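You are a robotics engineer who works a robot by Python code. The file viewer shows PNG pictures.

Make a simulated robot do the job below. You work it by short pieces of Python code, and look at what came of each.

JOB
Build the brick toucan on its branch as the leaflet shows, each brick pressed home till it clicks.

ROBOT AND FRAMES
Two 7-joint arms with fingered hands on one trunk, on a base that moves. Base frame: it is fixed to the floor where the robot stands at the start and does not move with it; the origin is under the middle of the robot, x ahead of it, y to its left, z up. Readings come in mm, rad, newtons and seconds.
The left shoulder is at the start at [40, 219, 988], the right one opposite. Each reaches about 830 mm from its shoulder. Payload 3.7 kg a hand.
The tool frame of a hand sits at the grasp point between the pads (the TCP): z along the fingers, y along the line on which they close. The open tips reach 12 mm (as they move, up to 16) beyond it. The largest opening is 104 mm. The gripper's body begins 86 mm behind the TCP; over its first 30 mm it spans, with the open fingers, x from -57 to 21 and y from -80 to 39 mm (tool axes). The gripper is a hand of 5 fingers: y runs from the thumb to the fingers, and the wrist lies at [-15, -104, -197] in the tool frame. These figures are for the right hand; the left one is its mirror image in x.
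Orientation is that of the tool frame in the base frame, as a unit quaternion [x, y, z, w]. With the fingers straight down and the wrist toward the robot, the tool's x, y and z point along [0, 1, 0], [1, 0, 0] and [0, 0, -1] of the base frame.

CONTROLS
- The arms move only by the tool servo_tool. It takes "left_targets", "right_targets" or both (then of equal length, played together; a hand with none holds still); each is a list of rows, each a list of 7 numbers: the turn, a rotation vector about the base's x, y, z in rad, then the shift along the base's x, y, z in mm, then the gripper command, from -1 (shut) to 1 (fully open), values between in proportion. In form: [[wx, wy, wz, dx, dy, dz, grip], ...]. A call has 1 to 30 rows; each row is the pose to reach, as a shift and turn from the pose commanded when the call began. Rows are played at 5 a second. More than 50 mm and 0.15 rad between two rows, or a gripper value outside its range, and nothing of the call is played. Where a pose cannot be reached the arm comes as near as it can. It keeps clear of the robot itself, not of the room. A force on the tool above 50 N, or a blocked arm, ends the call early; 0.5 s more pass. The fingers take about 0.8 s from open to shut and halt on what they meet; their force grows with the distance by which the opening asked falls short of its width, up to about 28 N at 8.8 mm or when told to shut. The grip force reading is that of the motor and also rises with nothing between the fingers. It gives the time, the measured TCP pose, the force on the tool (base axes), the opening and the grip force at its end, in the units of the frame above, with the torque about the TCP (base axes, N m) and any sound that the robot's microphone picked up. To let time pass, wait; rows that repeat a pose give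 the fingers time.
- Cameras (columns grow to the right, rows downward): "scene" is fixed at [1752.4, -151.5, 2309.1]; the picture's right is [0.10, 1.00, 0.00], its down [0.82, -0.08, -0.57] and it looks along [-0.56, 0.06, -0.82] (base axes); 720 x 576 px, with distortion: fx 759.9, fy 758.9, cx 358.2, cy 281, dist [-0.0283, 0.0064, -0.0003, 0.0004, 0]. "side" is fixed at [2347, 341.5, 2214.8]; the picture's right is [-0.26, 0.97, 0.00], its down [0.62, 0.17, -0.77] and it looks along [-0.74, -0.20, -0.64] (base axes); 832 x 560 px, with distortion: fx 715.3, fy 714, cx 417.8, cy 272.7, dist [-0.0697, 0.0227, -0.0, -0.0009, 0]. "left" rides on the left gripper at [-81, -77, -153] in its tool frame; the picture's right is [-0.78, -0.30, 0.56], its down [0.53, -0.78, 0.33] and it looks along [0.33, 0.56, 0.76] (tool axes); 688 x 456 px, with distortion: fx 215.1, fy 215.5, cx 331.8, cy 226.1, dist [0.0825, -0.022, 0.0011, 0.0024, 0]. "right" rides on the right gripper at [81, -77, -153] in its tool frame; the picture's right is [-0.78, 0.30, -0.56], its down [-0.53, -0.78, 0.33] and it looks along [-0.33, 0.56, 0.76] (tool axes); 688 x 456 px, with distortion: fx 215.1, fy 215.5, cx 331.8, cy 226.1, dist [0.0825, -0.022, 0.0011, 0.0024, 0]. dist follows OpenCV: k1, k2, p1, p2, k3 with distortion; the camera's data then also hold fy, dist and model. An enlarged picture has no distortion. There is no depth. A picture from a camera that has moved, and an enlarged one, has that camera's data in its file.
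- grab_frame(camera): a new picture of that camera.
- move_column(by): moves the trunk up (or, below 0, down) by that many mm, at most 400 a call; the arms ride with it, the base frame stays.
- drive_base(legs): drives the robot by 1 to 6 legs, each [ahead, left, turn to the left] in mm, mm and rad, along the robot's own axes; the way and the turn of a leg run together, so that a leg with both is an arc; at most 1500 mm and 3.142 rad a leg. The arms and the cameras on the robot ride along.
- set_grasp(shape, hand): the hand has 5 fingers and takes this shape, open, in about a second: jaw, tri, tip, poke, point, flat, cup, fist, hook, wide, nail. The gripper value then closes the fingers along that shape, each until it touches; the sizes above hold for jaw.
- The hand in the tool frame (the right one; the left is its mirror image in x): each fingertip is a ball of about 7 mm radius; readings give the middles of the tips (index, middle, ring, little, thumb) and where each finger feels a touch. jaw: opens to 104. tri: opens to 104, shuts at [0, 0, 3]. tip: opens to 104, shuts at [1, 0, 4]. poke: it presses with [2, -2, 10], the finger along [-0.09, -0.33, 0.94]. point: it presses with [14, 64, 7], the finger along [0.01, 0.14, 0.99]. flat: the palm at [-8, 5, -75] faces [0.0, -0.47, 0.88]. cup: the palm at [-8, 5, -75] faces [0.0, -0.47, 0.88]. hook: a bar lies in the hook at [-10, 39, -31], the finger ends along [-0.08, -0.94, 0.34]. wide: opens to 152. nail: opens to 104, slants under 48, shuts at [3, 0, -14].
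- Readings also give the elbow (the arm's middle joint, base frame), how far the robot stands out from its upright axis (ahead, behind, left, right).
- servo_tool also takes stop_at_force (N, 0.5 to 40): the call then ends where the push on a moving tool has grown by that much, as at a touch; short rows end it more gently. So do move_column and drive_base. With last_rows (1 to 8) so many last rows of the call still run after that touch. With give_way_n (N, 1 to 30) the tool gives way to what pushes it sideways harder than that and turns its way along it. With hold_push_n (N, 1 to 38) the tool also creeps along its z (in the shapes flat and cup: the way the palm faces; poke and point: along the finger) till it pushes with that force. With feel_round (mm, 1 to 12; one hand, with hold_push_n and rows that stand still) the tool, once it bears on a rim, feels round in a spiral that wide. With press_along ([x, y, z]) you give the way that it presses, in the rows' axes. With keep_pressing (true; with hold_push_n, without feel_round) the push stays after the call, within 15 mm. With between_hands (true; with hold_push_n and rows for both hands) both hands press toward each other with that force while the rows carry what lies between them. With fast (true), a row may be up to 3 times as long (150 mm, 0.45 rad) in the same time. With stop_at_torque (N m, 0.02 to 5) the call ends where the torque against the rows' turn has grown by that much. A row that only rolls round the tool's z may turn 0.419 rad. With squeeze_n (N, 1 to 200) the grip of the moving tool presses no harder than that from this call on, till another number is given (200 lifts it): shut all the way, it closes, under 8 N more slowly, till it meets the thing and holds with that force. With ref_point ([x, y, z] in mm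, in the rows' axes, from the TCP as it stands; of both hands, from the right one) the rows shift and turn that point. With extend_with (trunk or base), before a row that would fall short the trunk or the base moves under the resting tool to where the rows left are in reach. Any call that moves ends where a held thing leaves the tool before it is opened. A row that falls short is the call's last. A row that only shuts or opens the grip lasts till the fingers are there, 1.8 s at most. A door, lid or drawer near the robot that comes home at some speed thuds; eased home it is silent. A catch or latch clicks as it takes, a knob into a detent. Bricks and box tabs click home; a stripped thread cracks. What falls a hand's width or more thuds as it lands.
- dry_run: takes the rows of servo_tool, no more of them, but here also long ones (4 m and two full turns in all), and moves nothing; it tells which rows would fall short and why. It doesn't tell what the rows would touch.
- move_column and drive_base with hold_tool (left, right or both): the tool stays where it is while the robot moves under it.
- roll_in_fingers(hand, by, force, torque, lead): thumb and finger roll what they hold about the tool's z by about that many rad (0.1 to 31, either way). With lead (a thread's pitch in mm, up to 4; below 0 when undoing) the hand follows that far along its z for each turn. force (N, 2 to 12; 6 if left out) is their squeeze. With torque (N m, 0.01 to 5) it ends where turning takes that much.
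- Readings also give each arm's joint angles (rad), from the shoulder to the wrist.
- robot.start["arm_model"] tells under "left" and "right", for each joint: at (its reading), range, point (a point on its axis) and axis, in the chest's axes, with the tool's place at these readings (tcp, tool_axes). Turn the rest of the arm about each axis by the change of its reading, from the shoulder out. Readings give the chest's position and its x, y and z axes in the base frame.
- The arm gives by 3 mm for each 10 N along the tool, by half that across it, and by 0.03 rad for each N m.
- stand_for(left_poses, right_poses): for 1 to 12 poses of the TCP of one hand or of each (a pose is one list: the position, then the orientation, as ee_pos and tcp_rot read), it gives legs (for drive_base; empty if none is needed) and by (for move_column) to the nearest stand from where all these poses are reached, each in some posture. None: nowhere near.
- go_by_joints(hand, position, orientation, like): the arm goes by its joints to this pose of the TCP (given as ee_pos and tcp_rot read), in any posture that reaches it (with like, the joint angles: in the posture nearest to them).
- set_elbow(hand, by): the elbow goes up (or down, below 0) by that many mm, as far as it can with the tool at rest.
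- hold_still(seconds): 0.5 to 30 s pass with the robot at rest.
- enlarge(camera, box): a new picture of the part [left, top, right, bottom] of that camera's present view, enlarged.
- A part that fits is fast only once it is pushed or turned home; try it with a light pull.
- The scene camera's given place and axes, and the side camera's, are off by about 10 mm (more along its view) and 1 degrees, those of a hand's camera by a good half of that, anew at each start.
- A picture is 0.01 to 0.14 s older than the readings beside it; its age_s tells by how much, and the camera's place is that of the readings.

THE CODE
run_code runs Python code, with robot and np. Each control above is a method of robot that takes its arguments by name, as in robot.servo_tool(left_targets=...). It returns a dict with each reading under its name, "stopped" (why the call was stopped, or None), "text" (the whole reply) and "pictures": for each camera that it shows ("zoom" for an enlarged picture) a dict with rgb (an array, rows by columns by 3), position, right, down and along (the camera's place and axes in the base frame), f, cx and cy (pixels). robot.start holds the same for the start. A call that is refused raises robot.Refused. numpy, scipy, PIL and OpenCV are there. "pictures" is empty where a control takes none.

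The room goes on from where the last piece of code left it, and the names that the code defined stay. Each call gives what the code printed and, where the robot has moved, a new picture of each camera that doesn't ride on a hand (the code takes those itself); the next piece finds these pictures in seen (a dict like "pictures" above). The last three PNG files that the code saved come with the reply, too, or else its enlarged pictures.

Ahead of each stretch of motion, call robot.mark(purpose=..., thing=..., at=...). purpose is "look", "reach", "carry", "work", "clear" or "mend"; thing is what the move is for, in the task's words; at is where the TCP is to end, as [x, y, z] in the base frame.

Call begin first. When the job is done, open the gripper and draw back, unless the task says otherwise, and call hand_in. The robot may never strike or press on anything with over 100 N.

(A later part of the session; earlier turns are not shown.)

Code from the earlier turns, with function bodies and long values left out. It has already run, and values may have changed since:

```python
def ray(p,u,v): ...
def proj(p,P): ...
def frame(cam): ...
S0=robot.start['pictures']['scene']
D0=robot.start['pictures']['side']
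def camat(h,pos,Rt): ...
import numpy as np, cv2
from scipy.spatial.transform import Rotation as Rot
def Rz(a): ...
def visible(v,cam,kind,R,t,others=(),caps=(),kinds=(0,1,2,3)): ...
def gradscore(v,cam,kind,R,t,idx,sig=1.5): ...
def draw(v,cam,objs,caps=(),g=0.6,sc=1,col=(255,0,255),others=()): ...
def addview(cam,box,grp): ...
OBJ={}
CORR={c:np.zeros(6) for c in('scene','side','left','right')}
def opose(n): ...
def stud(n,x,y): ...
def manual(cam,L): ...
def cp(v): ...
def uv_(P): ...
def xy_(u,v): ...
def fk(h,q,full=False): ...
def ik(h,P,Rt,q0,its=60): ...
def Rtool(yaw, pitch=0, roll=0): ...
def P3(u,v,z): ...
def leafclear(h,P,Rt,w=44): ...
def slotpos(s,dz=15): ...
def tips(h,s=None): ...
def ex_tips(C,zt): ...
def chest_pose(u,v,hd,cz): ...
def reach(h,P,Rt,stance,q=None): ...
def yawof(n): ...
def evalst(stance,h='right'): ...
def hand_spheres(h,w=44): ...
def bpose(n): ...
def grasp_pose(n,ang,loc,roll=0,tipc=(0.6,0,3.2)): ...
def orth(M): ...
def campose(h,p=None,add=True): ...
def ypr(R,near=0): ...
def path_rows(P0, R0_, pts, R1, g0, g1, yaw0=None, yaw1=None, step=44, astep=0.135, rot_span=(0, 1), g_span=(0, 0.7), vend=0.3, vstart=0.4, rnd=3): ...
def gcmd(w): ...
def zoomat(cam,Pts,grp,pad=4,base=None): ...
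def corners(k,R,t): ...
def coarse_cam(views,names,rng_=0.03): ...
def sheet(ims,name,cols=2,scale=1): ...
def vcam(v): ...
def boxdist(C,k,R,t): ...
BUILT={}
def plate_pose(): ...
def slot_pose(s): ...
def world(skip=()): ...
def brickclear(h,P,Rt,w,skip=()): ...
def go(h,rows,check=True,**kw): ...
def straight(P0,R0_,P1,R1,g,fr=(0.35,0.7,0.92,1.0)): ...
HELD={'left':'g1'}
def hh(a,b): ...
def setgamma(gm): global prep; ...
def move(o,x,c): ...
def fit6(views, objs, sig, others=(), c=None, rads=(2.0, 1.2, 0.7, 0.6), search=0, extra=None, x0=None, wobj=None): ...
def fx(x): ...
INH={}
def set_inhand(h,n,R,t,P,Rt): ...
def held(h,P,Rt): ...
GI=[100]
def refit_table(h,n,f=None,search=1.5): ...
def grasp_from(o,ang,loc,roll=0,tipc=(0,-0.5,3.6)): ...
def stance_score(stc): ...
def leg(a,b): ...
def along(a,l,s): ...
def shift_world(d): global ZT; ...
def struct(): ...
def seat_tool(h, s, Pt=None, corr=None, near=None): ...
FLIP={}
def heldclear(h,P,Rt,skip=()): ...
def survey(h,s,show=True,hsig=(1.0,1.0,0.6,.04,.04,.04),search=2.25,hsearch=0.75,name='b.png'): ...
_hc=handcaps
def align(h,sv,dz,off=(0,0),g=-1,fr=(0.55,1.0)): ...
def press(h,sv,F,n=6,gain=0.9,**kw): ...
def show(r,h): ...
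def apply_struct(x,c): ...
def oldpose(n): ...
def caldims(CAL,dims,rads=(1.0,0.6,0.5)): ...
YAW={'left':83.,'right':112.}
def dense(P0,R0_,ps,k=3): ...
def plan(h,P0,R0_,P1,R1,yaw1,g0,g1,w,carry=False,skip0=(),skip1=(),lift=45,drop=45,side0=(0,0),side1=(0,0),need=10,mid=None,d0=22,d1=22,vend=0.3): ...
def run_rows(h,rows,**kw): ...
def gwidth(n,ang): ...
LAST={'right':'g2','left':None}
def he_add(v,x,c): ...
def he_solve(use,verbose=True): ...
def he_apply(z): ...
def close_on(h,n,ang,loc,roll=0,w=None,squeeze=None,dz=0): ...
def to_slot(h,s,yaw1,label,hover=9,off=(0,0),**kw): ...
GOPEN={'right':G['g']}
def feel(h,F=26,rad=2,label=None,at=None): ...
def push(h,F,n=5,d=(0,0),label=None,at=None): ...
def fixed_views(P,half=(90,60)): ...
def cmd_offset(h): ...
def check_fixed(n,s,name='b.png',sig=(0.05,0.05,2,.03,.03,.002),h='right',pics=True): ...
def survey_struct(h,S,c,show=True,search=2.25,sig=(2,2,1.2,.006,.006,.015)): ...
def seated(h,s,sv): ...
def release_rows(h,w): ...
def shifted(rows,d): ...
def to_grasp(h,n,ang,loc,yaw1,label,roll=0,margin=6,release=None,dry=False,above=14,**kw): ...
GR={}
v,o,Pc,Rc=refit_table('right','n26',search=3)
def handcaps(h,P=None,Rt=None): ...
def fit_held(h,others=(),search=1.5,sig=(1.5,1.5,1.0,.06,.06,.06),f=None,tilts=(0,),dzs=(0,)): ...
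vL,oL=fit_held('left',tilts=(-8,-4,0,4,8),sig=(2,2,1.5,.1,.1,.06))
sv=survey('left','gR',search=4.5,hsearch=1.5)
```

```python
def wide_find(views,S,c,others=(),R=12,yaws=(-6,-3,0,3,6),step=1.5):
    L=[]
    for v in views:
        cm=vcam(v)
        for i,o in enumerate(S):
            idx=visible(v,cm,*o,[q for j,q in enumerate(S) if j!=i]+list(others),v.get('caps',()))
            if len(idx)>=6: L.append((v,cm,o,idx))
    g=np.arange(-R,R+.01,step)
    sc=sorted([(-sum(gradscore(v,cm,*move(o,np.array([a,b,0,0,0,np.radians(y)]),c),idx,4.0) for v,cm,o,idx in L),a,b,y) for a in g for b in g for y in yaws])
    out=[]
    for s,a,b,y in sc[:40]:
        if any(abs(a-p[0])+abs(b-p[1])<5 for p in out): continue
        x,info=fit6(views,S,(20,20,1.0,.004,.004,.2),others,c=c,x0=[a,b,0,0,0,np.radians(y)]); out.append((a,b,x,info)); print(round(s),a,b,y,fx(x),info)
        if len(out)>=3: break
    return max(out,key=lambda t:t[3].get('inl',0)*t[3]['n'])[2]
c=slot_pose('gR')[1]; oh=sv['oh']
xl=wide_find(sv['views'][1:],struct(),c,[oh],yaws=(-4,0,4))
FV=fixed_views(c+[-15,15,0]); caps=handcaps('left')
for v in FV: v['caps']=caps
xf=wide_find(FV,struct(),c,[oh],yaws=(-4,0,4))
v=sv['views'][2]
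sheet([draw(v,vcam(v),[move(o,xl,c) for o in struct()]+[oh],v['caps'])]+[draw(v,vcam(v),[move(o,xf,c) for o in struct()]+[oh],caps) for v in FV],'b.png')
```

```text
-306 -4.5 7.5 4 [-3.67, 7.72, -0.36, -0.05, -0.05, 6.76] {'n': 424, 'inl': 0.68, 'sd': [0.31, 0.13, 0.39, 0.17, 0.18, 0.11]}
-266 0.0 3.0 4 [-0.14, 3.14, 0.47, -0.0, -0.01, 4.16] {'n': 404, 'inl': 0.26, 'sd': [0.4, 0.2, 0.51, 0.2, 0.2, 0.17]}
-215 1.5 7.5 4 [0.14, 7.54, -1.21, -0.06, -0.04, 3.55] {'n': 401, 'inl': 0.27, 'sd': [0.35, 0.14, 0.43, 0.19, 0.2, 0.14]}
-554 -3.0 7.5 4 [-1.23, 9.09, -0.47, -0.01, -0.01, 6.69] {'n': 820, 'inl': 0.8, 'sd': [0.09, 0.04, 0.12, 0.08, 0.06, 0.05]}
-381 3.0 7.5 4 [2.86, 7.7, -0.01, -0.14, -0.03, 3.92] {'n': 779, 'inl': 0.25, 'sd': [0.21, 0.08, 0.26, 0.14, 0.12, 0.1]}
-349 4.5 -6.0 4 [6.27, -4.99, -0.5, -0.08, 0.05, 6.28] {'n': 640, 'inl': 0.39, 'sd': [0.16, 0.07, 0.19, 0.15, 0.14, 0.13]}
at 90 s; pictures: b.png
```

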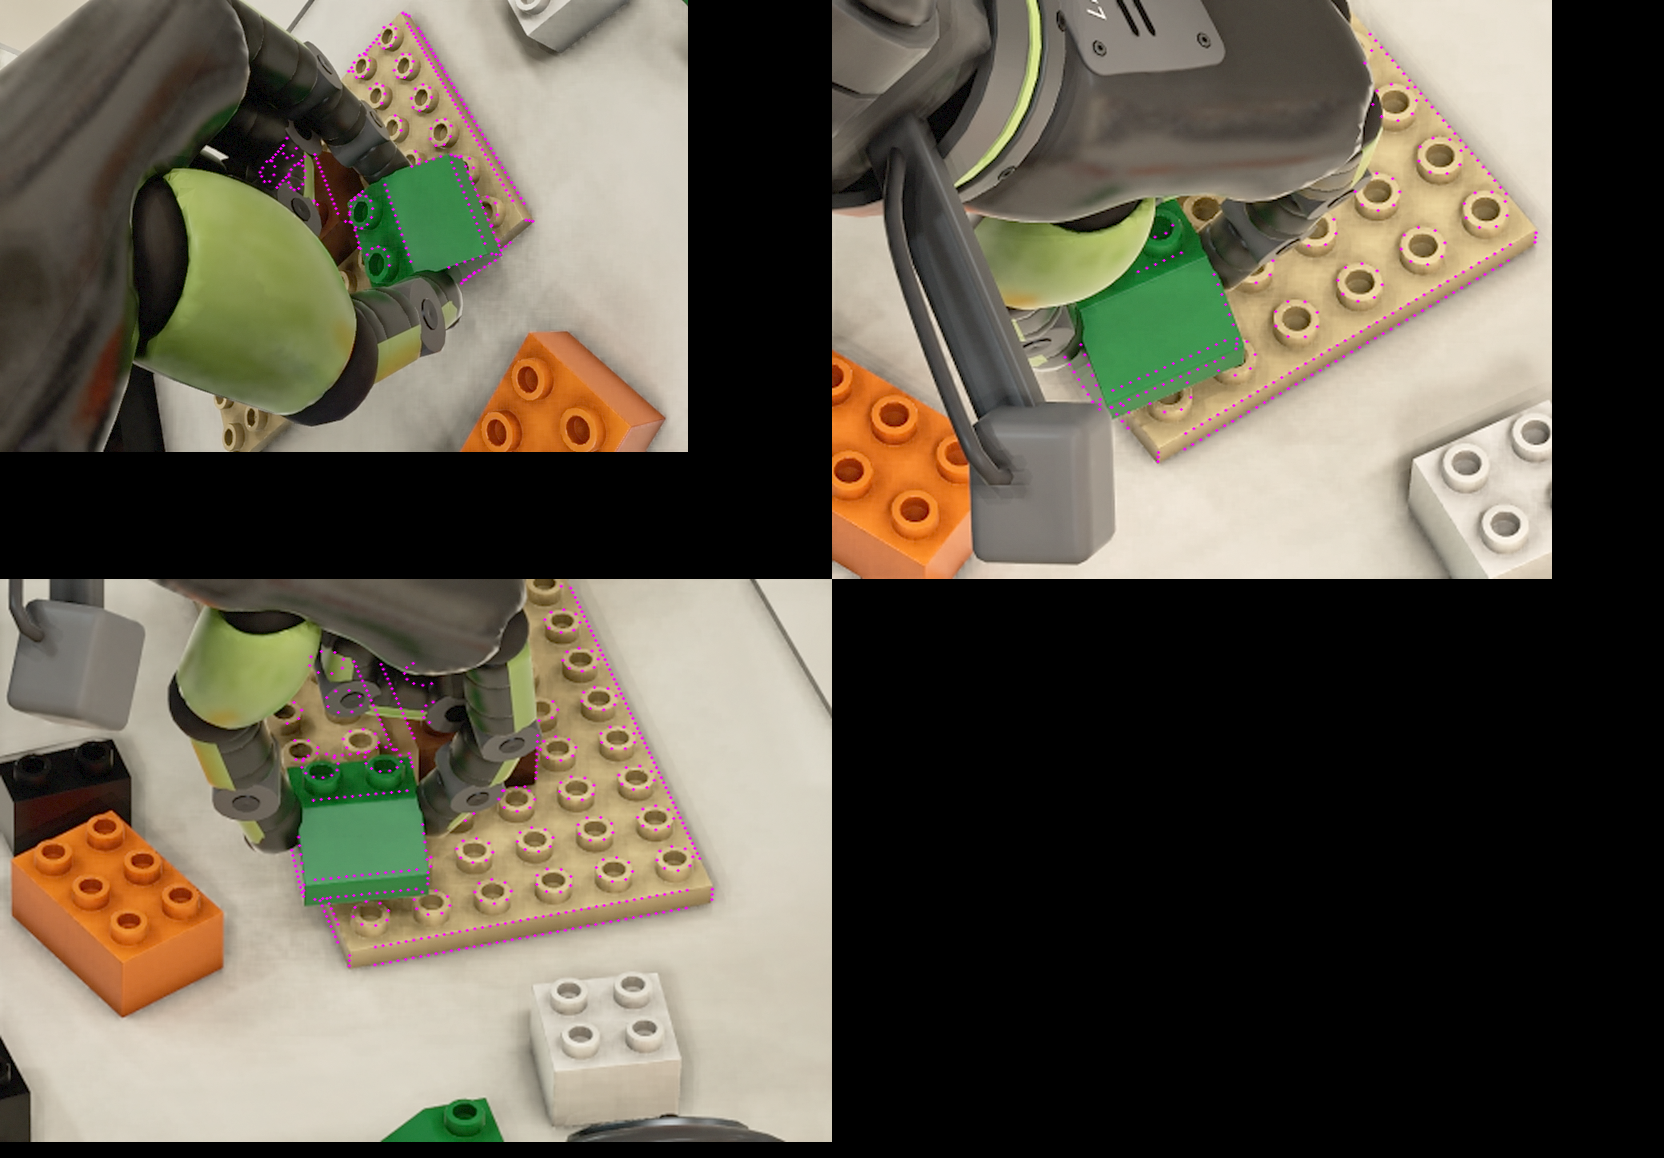

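```python
apply_struct(xl,c); LOFF=(xl-xf)[:3]*[1,1,0]
sv=survey('left','gR',search=0,hsearch=0,show=False)
Rp=plate_pose()[1]; w=Rot.from_matrix(sv['Rs']@sv['R'].T).as_rotvec(); d=sv['Ps']+[0,0,6.5]-sv['P']
rows=[[*(w*a),d[0]*a,d[1]*a,d[2]*b,-1] for a,b in((0.6,0.15),(1,0.55),(1,1))]
r=go('left',[[float(x) for x in q] for q in rows]); print(r['left_joint angles'])
sv=survey('left','gR',search=1.5,hsearch=0.75)
```

```text
held 0 0 [0.05, -0.01, 0.06, -0.06, 0.04, 0.04] {'n': 113, 'inl': 0.73, 'sd': [0.35, 0.1, 0.36, 0.45, 0.5, 0.37]} in tool [-3.3  -0.38 16.43]
struct [-0.06, 0.05, -0.43, -0.08, -0.09, 0.05] {'n': 450, 'inl': 0.71, 'sd': [0.32, 0.13, 0.42, 0.2, 0.21, 0.11]} 
 brick off seat (plate XYZ) [-2.46 -8.52 13.38] turn [ 0.27  1.06 -6.76]
t 90.8 stop: None | pos [773.3, -4.6, 768.8] F [-0.4, -0.5, -0.3] T [-0.01, 0.0, 0.01] w 23.3 ff 28.1 {}
[1.546, -0.271, -1.599, 1.129, 0.915, -1.688, 1.527]
held 0 0 [-0.18, -0.16, 0.05, -0.02, -0.38, 0.06] {'n': 112, 'inl': 0.73, 'sd': [0.33, 0.07, 0.34, 0.45, 0.53, 0.4]} in tool [-3.14 -0.48 16.4 ]
struct [-0.04, 0.4, 0.54, -0.18, 0.0, -0.27] {'n': 376, 'inl': 0.55, 'sd': [0.31, 0.09, 0.42, 0.23, 0.24, 0.14]} 
 brick off seat (plate XYZ) [ 0.49 -0.69  5.69] turn [-0.18 -0.46  0.27]
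at 91 s; pictures: scene, side, b.png
```

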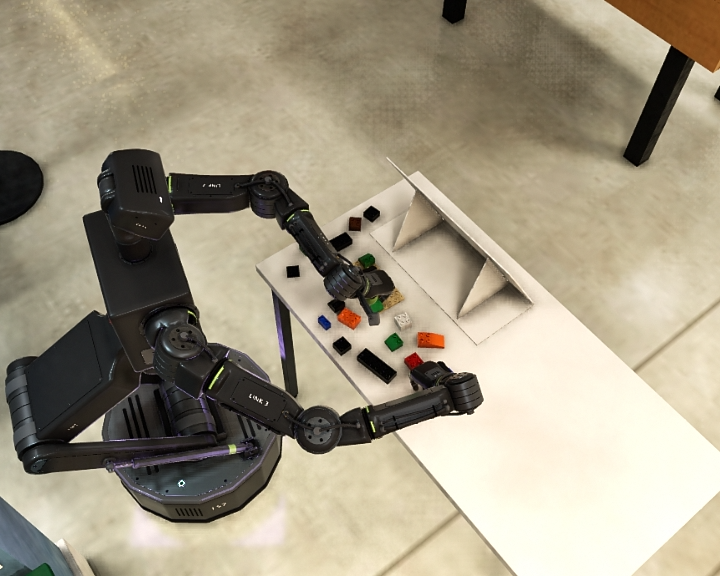

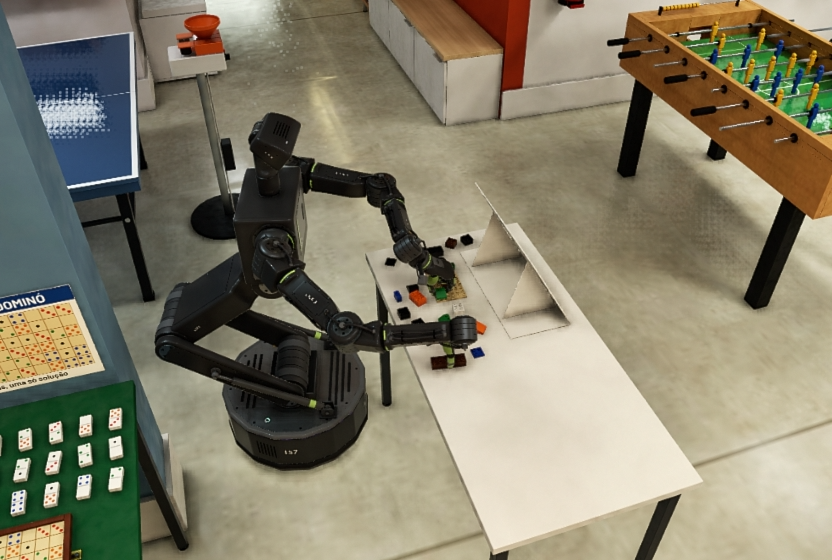

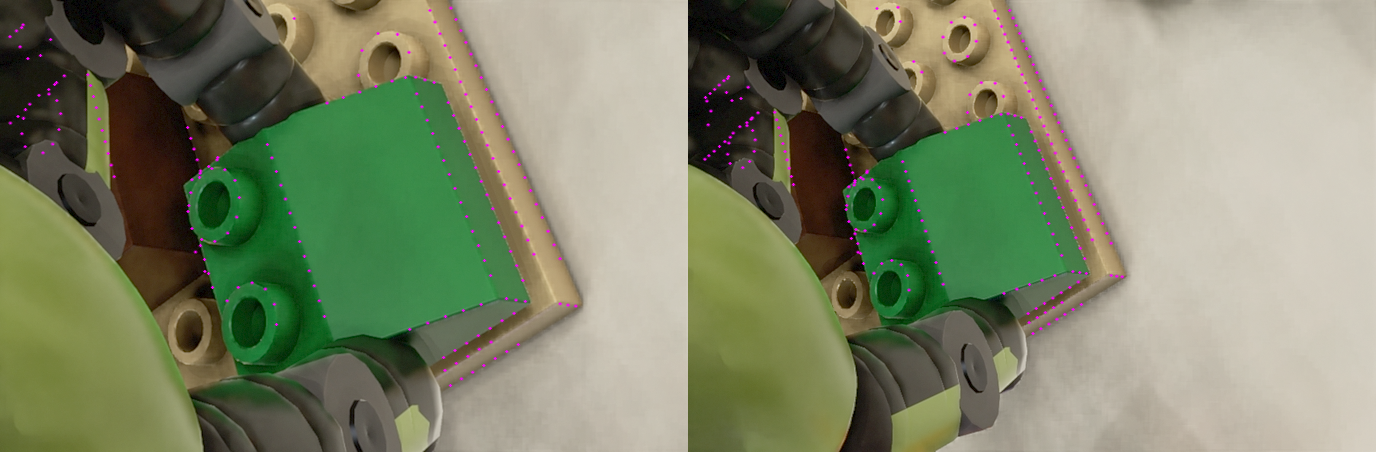

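```python
def survey_fixed(h,s,sv,pics=False):
    k=INH[h][0]; R,t=slot_pose(s); FV=fixed_views(t+[0,0,5]); caps=handcaps(h); S=struct(); Rp=plate_pose()[1]
    for v in FV: v['caps']=caps
    oh=move(sv['oh'],-sv['x'],t)
    xs=[]
    for v in FV:
        x,info=fit6([v],S,(3,3,0.3,.002,.002,.02),[oh],c=t,search=3); xs.append(x); v['inl']=info.get('inl',0); v['x']=x
        # move the camera so that the structure lies at its map place
        pos,Rc=vcam(v); dR=Rot.from_rotvec(x[3:]).as_matrix(); pos2=t+dR.T@(pos-t-x[:3]); Rc2=Rc@dR
        v['p']=dict(v['p'],position=pos2,right=Rc2[0],down=Rc2[1],along=Rc2[2]); v['cam']='fix'
    CORR['fix']=np.zeros(6); good=[v for v in FV if v['inl']>0.55]
    if not good: print('fixed: no structure'); return
    x,info=fit6(good,[oh],(1,1,0.7,.015,.015,.02),S,rads=(1.2,0.7,0.6)); o=move(oh,x,oh[2]); Rs=R@Rz(np.radians(FLIP.get(s,0)))
    off=Rp.T@(o[2]-t); print('fixed: off seat',off,'turn',np.degrees(Rp.T@Rot.from_matrix(o[1]@Rs.T).as_rotvec()),info,[(v['inl'],fx(v['x'])[:2]) for v in FV])
    if pics: sheet([draw(v,vcam(v),S+[o],caps)[:563] for v in FV],'c.png')
    return off
off=survey_fixed('left','gR',sv,True)
```

```text
fixed: off seat [ 0.35 -0.64  5.91] turn [-0.17 -0.55 -0.48] {'n': 171, 'inl': 0.58, 'sd': [0.28, 0.13, 0.26, 0.52, 0.56, 0.5]} [(0.62, [2.61, 1.33]), (0.78, [2.92, 1.39])]
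at 91 s; pictures: c.png
```

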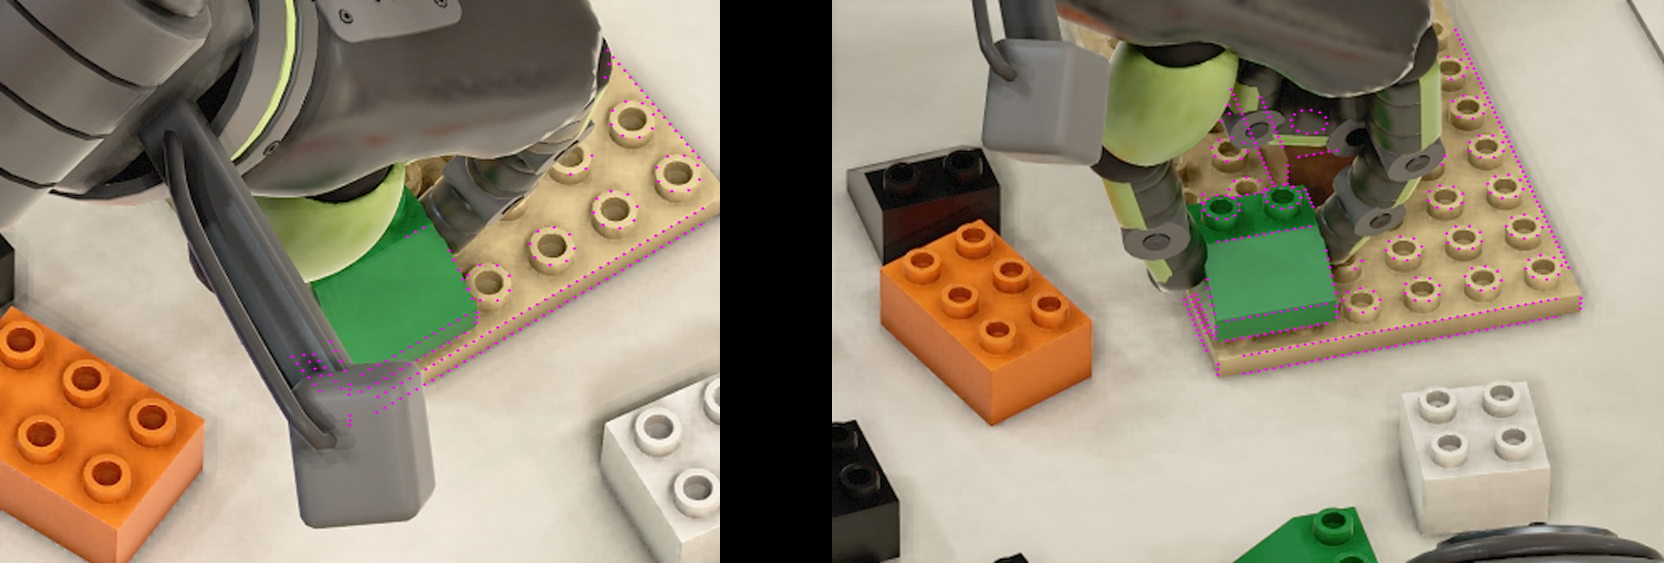

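```python
def nudge(h,off,dz=None):
    d=plate_pose()[1]@np.array([-off[0],-off[1],(4.9-off[2]) if dz is None else dz])
    return go(h,[[0,0,0,*[float(x) for x in d],-1]],check=False)
nudge('left',(0.4,-0.67,5.8))
r=push('left',18,7,label='second green slope brick (step 2)',at=sv['Ps']); print(r.get('left_touch'))
sv=survey('left','gR',hsig=(1.5,1.5,2,.06,.06,.06),hsearch=1.5); off=survey_fixed('left','gR',sv)
```

```text
t 91.4 stop: None | pos [771.9, -4.5, 768.0] F [-0.2, 0.1, -0.1] T [0.0, 0.03, -0.02] w 23.3 ff 27.9 {}
t 93.0 stop: None | pos [773.4, -3.5, 760.5] F [1.6, -2.3, 18.0] T [0.01, 0.02, 0.07] w 24.0 ff 27.7 {'heard': 'click'}
['heard: click'] [0.67, -1.48, 12.56] [0.0, 19.0, 2.2] [0.7, -20.2, 2.6]
took 1.6
[[-0.2, 15.8, 2.5], None, None, None, [0.3, -15.3, 3.8]]
held 0 0 [0.07, -0.44, 1.52, -0.54, 1.02, -0.23] {'n': 107, 'inl': 0.67, 'sd': [0.41, 0.08, 0.44, 0.53, 0.54, 0.39]} in tool [-2.49 -0.88 14.98]
struct [1.34, -1.04, -0.2, -0.06, -0.17, -0.18] {'n': 355, 'inl': 0.68, 'sd': [0.33, 0.11, 0.42, 0.21, 0.22, 0.14]} 
 brick off seat (plate XYZ) [ 0.04 -0.08 -0.14] turn [0.09 0.61 0.05]
fixed: off seat [-0.03 -0.01  0.  ] turn [ 0.06  0.45 -0.11] {'n': 165, 'inl': 0.63, 'sd': [0.27, 0.13, 0.25, 0.51, 0.55, 0.48]} [(0.61, [2.51, 1.7]), (0.78, [2.86, 1.77])]
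at 93 s; pictures: scene, side, b.png
```

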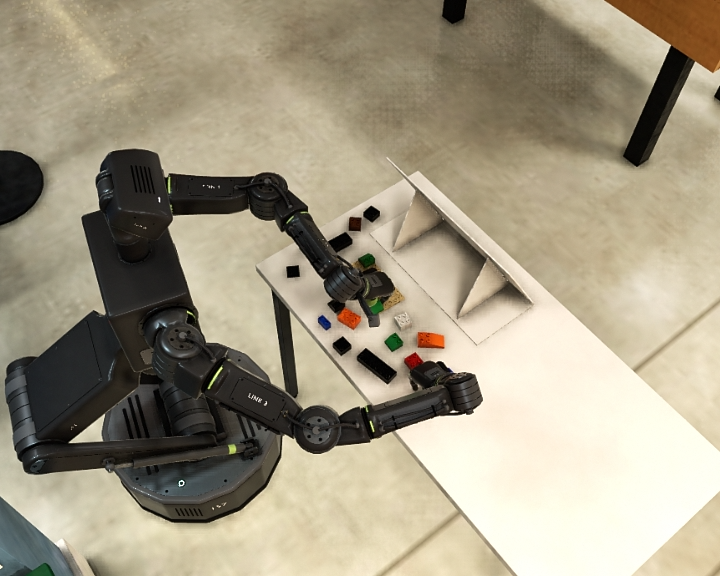

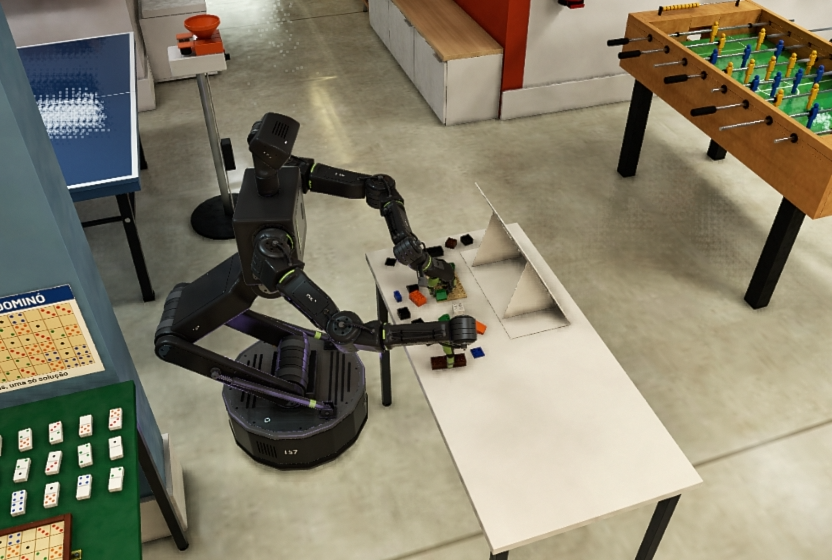

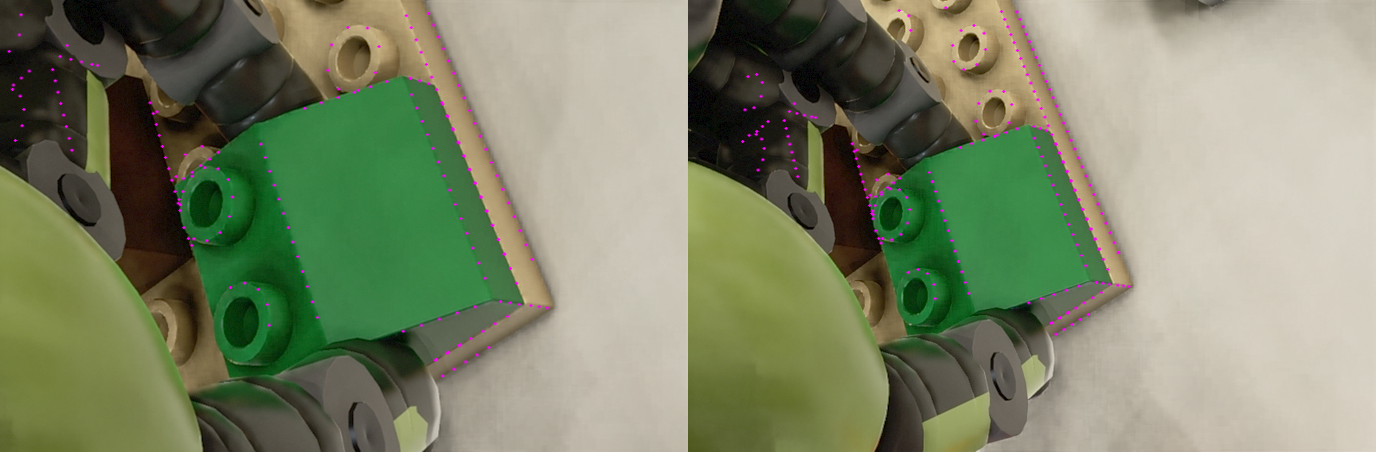

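```python
seated('left','gR',sv); LAST['left']='g1'; YAW['left']=119
def locate_plate(verbose=True,wide=False):
    S=struct(); c=plate_pose()[2]; FV=[]; caps=handcaps('left')+handcaps('right')
    for cam,base in(('scene',S0),('side',D0)):
        uv=proj(cp(dict(cam=cam,p=base,grp=0)),np.vstack([corners(*o) for o in S])); v=addview(cam,[uv[:,0].min()-6,uv[:,1].min()-6,uv[:,0].max()+6,uv[:,1].max()+6],0); v['caps']=caps; FV.append(v)
    x,info=fit6(FV,S,(8,8,0.3,.002,.002,.019),c=c,search=3.75)
    if info.get('inl',0)<0.55 or wide: x=wide_find(FV,S,c,R=10.5); info='wide'
    apply_struct(x,c)
    if verbose: print('plate',fx(x),info,'->',OBJ['plate']['x'][:2],round(yawof('plate'),2))
    return FV
locate_plate()
def release(h,w=44,label='brick'):
    co=cmd_offset(h).mean(0); u=max(0,-co[2]-0.5); P=campose(h)[0]
    robot.mark(purpose='clear',thing=label,at=[float(x) for x in P])
    rows=[[0,0,0,0,0,float(u*0.6),-1],[0,0,0,0,0,float(u),gcmd(w)]]
    r=go(h,rows,check=False); GOPEN[h]=gcmd(w); print('cmd offset was',co,r.get('heard'),'moved',campose(h)[0]-P)
release('left',44,'second green slope brick')
locate_plate();
```

```text
plate [1.01, 2.39, -0.36, -0.1, 0.12, 0.15] {'n': 1068, 'inl': 0.72, 'sd': [0.12, 0.04, 0.14, 0.07, 0.05, 0.04]} -> [702.39  -7.93] 29.77
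t 93.9 stop: None | pos [773.1, -4.0, 761.4] F [1.1, -0.5, 1.9] T [0.06, 0.0, 0.02] w 33.6 ff 0.1 {}
cmd offset was [-0.07  1.43 -8.87] None moved [-0.96  0.87  0.95]
plate [0.04, 1.9, -0.43, -0.08, 0.1, -1.1] {'n': 1120, 'inl': 0.74, 'sd': [0.11, 0.04, 0.13, 0.07, 0.05, 0.03]} -> [702.43  -6.03] 28.67
at 94 s; pictures: scene, side, 331_zoom.png, 342_zoom.png, 343_zoom.png
```

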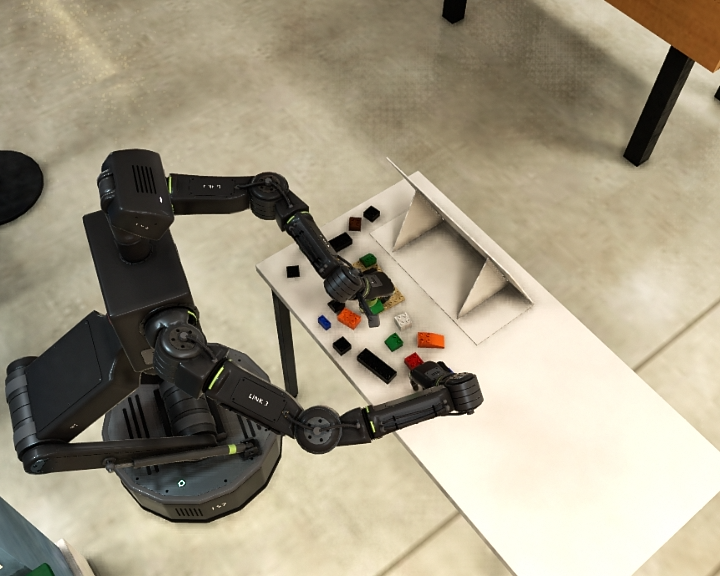

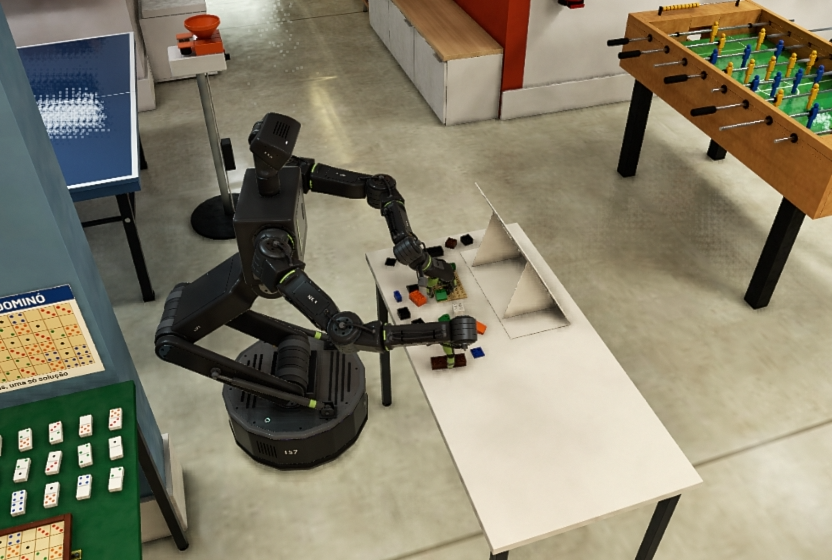

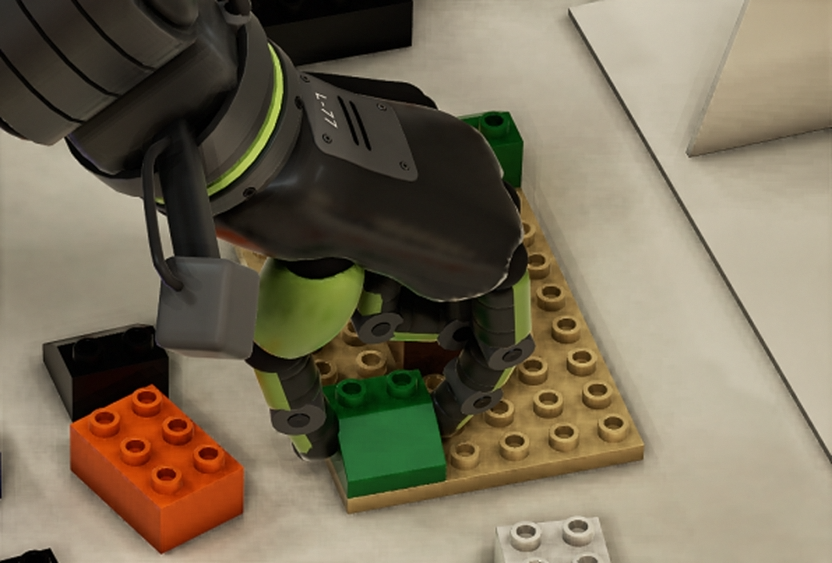

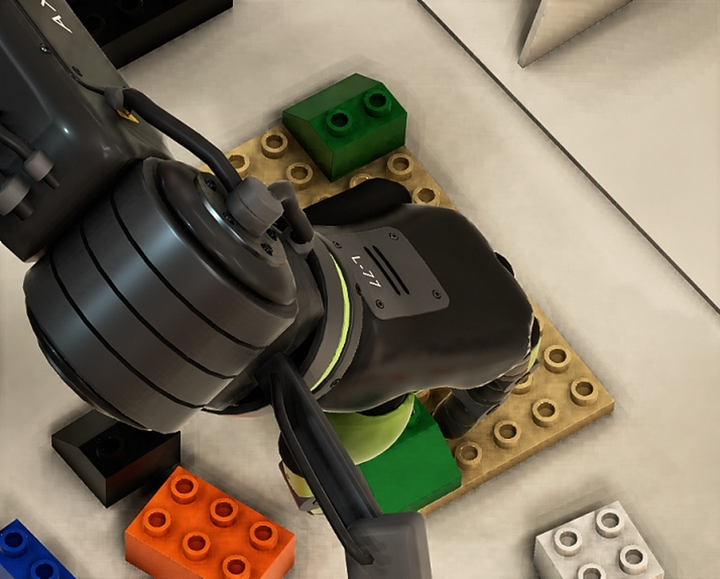

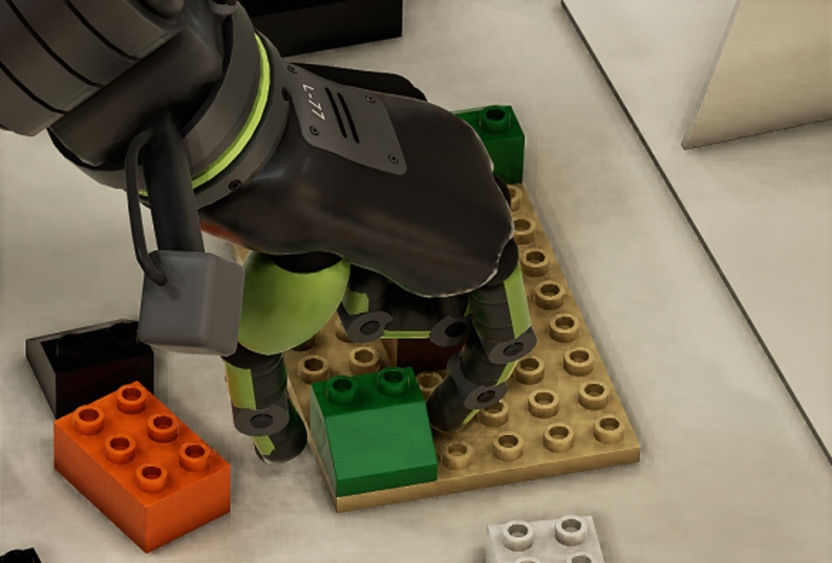

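```python
to_grasp('left','n22',0,(0,0,14),81,'brown 2x2 brick',lift=55,d0=30)
locate_plate()
v,o,Pc,Rc=refit_table('left','n22',search=4.5)
sheet([draw(v,vcam(v),[o],v['caps'])],'b.png',1)
```

```text
n22 yaw 81.3 finger room 14.5
plan rows 9 extra 0 clear [21, 28, 33, 34, 31, 34, 29, 24, 16] leaf 54 other hand 121
t 96.5 stop: None | pos [511.1, -31.4, 771.1] F [-0.2, -1.1, -0.7] T [-0.02, 0.0, -0.01] w 44.1 ff 0.1 {}
[1.438, 0.709, -1.44, 1.672, 1.147, -1.063, 0.574] None
plate [-0.05, 0.02, -0.6, -0.01, 0.03, 0.02] {'n': 3180, 'inl': 0.86, 'sd': [0.06, 0.02, 0.07, 0.04, 0.03, 0.02]} -> [702.38  -6.01] 28.7
n22 on table [-2.63, 0.06, 0.04, -0.01, 0.02, -0.01] {'n': 183, 'inl': 0.81, 'sd': [0.12, 0.14, 0.25, 0.11, 0.1, 0.18]}
at 96 s; pictures: scene, side, b.png
```

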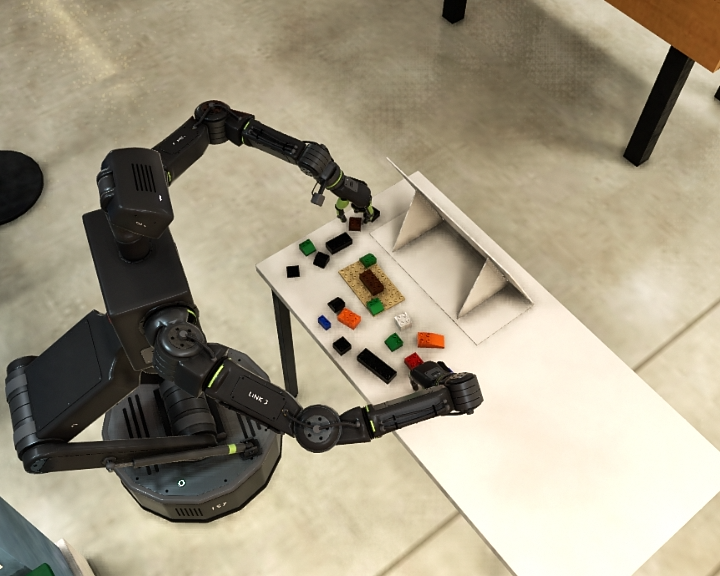

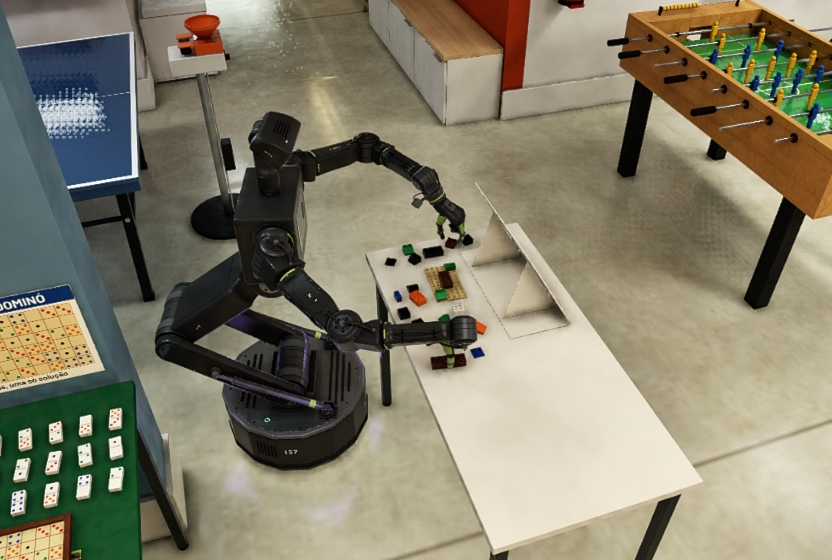

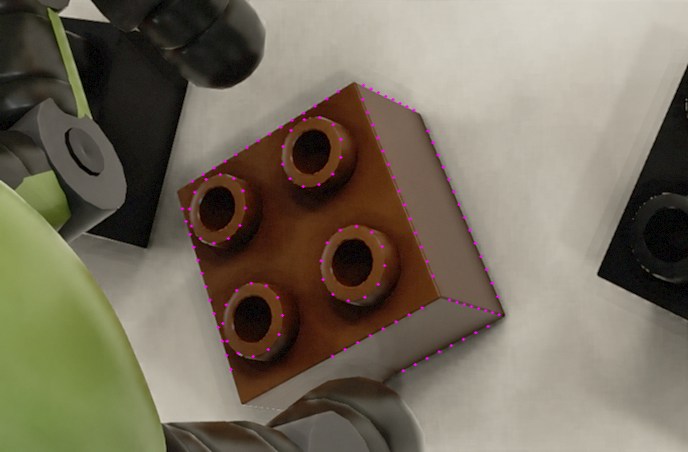

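```python
_rt=refit_table
def refit_table(h,n,f=None,search=3.75): return _rt(h,n,f,search)
def grab(h,**kw):
    n,ang,loc,roll=GR[h]; return close_on(h,n,ang,loc,roll,**kw)
def lineup(h,s,dz=6.0,search=3.75,off=(0,0),**kw):
    sv=survey(h,s,search=search,hsearch=1.5,show=True,**kw)
    assert sv['info']['inl']>0.5 and np.abs(sv['off'][:2]-off).max()<6 and np.abs(sv['ang']).max()<6,'check the fit'
    apply_struct(sv['x'],sv['c'])
    go(h,align(h,sv,dz,off=off),check=False)
    return survey(h,s,search=1.5,hsearch=0.75,**kw)
vh,oh=grab('left')
to_slot('left','n22',119,'brown 2x2 brick (step 3)',hover=11)
sv=lineup('left','n22'); off=survey_fixed('left','n22',sv)
```

```text
n22 on table [-2.63, 0.06, 0.04, -0.01, 0.02, -0.02] {'n': 183, 'inl': 0.8, 'sd': [0.11, 0.14, 0.25, 0.11, 0.1, 0.17]}
to go (tool axes) [ 3.19 -0.08 13.69]
t 98.6 stop: None | pos [507.7, -31.8, 758.9] F [0.1, -0.4, -0.9] T [0.01, 0.01, 0.01] w 25.5 ff 27.7 {}
grasp error (tool axes) [ 0.04 -0.43 -0.76] [-0.9, 20.2, 3.8] [-0.7, -20.2, 1.6] [[-0.8, 15.1, 4.6], None, None, None, [0.0, -14.9, 1.7]]
held 0 0 [0.68, -0.06, 0.21, -0.95, 0.1, -1.21] {'n': 158, 'inl': 0.74, 'sd': [0.15, 0.22, 0.34, 0.35, 0.27, 0.23]} in tool [-0.79 -0.19 18.14]
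seat tool [701.76  -6.39 783.48] [119.9   -0.65   0.22] finger room at seat 4.5
plan rows 9 extra 0 clear [18, 23, 32, 32, 38, 41, 37, 18, 7] leaf 61 other hand 203
t 100.8 stop: None | pos [702.9, -6.5, 792.0] F [-0.2, -0.2, -0.4] T [-0.02, -0.02, -0.02] w 24.0 ff 27.7 {}
[1.531, 0.035, -1.525, 1.463, 0.86, -1.648, 1.602]
held 0 0 [-0.55, -0.26, 0.1, -0.26, 0.44, 2.28] {'n': 154, 'inl': 0.74, 'sd': [0.25, 0.09, 0.34, 0.3, 0.3, 0.23]} in tool [-0.05 -0.11 18.06]
struct [-1.5, -2.01, -0.41, -0.07, -0.03, 0.21] {'n': 1370, 'inl': 0.84, 'sd': [0.04, 0.03, 0.1, 0.07, 0.07, 0.03]} 
 brick off seat (plate XYZ) [0.96 0.05 9.4 ] turn [0.51 0.63 2.49]
t 101.6 stop: None | pos [701.4, -6.3, 789.8] F [-0.6, 0.8, 0.1] T [0.05, 0.01, 0.01] w 24.0 ff 28.5 {}
held 0 0 [-0.01, 0.0, 0.08, 0.04, 0.0, 0.0] {'n': 154, 'inl': 0.75, 'sd': [0.24, 0.1, 0.34, 0.31, 0.28, 0.23]} in tool [-0.05 -0.1  17.98]
struct [-0.67, 1.14, -0.2, -0.11, -0.0, -0.22] {'n': 1381, 'inl': 0.87, 'sd': [0.04, 0.03, 0.1, 0.07, 0.07, 0.03]} 
 brick off seat (plate XYZ) [0.64 0.76 6.73] turn [-0.05 -0.13 -0.07]
fixed: off seat [0.54 0.84 6.64] turn [-0.1  -0.51 -0.2 ] {'n': 319, 'inl': 0.78, 'sd': [0.17, 0.1, 0.17, 0.28, 0.28, 0.23]} [(0.88, [1.89, 2.05]), (0.84, [2.12, 2.2])]
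at 102 s; pictures: scene, side, b.png
```

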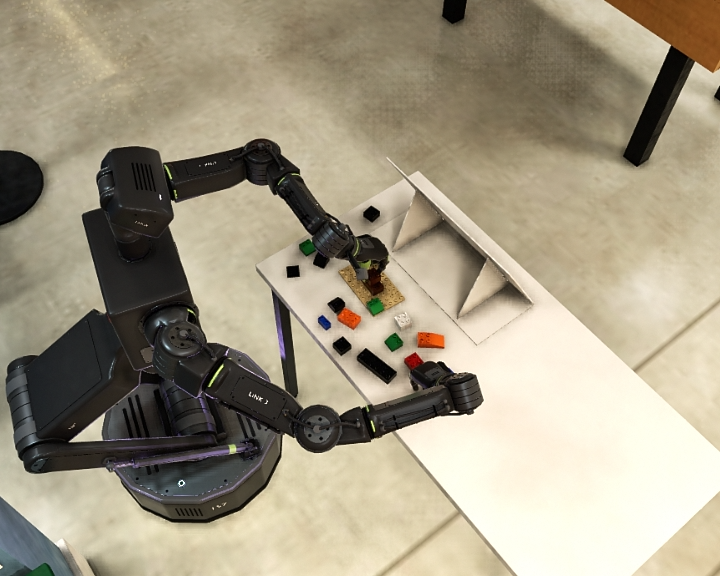

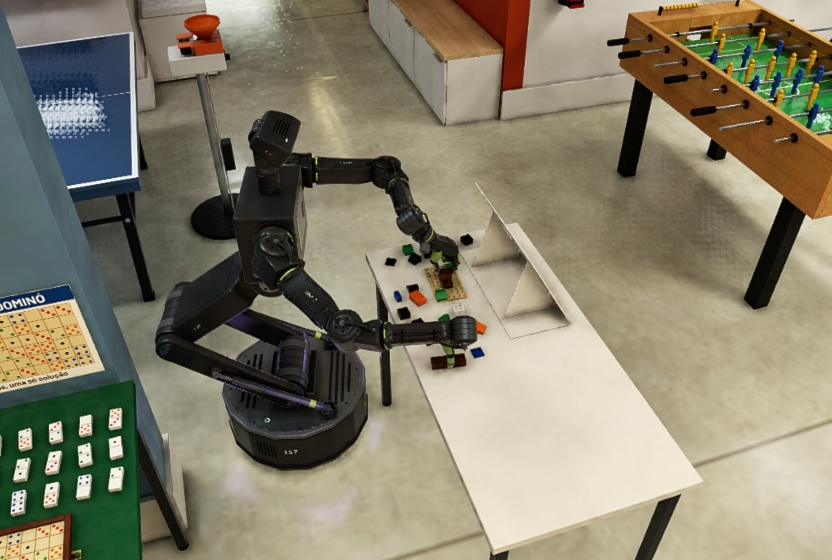

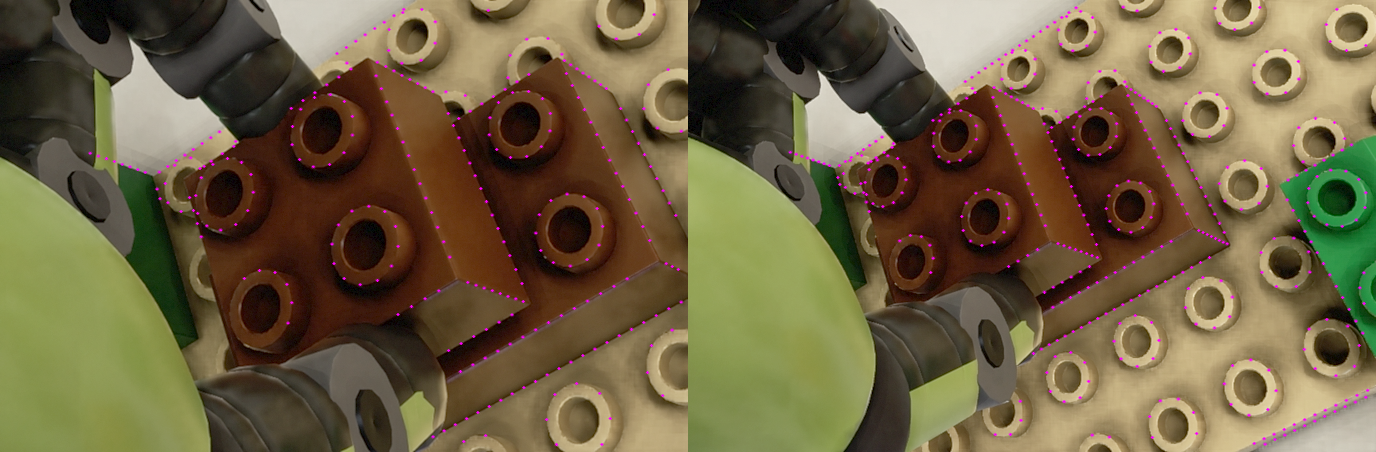

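```python
def finish(h,s,sv,F,label,n=7,off=None,tol=0.5,fixed=True):
    off=sv['off'] if off is None else off
    if np.hypot(off[0],off[1])>tol: nudge(h,off)
    r=push(h,F,n,label=label,at=sv['Ps']); print(r.get(h+'_touch'))
    sv=survey(h,s,hsig=(1.5,1.5,2.5,.06,.06,.06),hsearch=1.5)
    if fixed: survey_fixed(h,s,sv)
    sv['click']='click' in str(r.get('heard')); return sv
sv=finish('left','n22',sv,18,'brown 2x2 brick (step 3)')
```

```text
t 102.1 stop: None | pos [701.6, -7.1, 788.8] F [0.3, 0.2, -0.6] T [-0.01, 0.02, 0.05] w 24.0 ff 29.0 {}
t 103.7 stop: None | pos [701.3, -5.8, 780.8] F [0.3, -3.6, 18.5] T [-0.04, -0.02, 0.02] w 24.0 ff 28.1 {'heard': 'click'}
['heard: click'] [-0.68, -1.05, 11.65] [-0.1, 20.6, 4.4] [0.0, -19.0, 1.9]
took 1.6
[[-0.3, 16.6, 4.0], None, None, None, [0.4, -15.5, 2.7]]
held 0 0 [-0.63, -0.1, 1.08, -0.53, 0.57, -0.14] {'n': 129, 'inl': 0.68, 'sd': [0.47, 0.19, 0.64, 0.43, 0.38, 0.25]} in tool [ 0.74  0.07 16.9 ]
struct [-0.34, 1.83, -1.15, -0.15, 0.08, -0.22] {'n': 1378, 'inl': 0.85, 'sd': [0.04, 0.03, 0.1, 0.07, 0.07, 0.03]} 
 brick off seat (plate XYZ) [-0.25  0.2  -0.42] turn [ 0.13  0.23 -0.09]
fixed: off seat [-0.25  0.1  -0.31] turn [-0.03 -0.12 -0.17] {'n': 301, 'inl': 0.65, 'sd': [0.2, 0.11, 0.19, 0.31, 0.31, 0.23]} [(0.87, [1.6, 2.52]), (0.82, [1.81, 2.68])]
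at 104 s; pictures: scene, side, b.png
```

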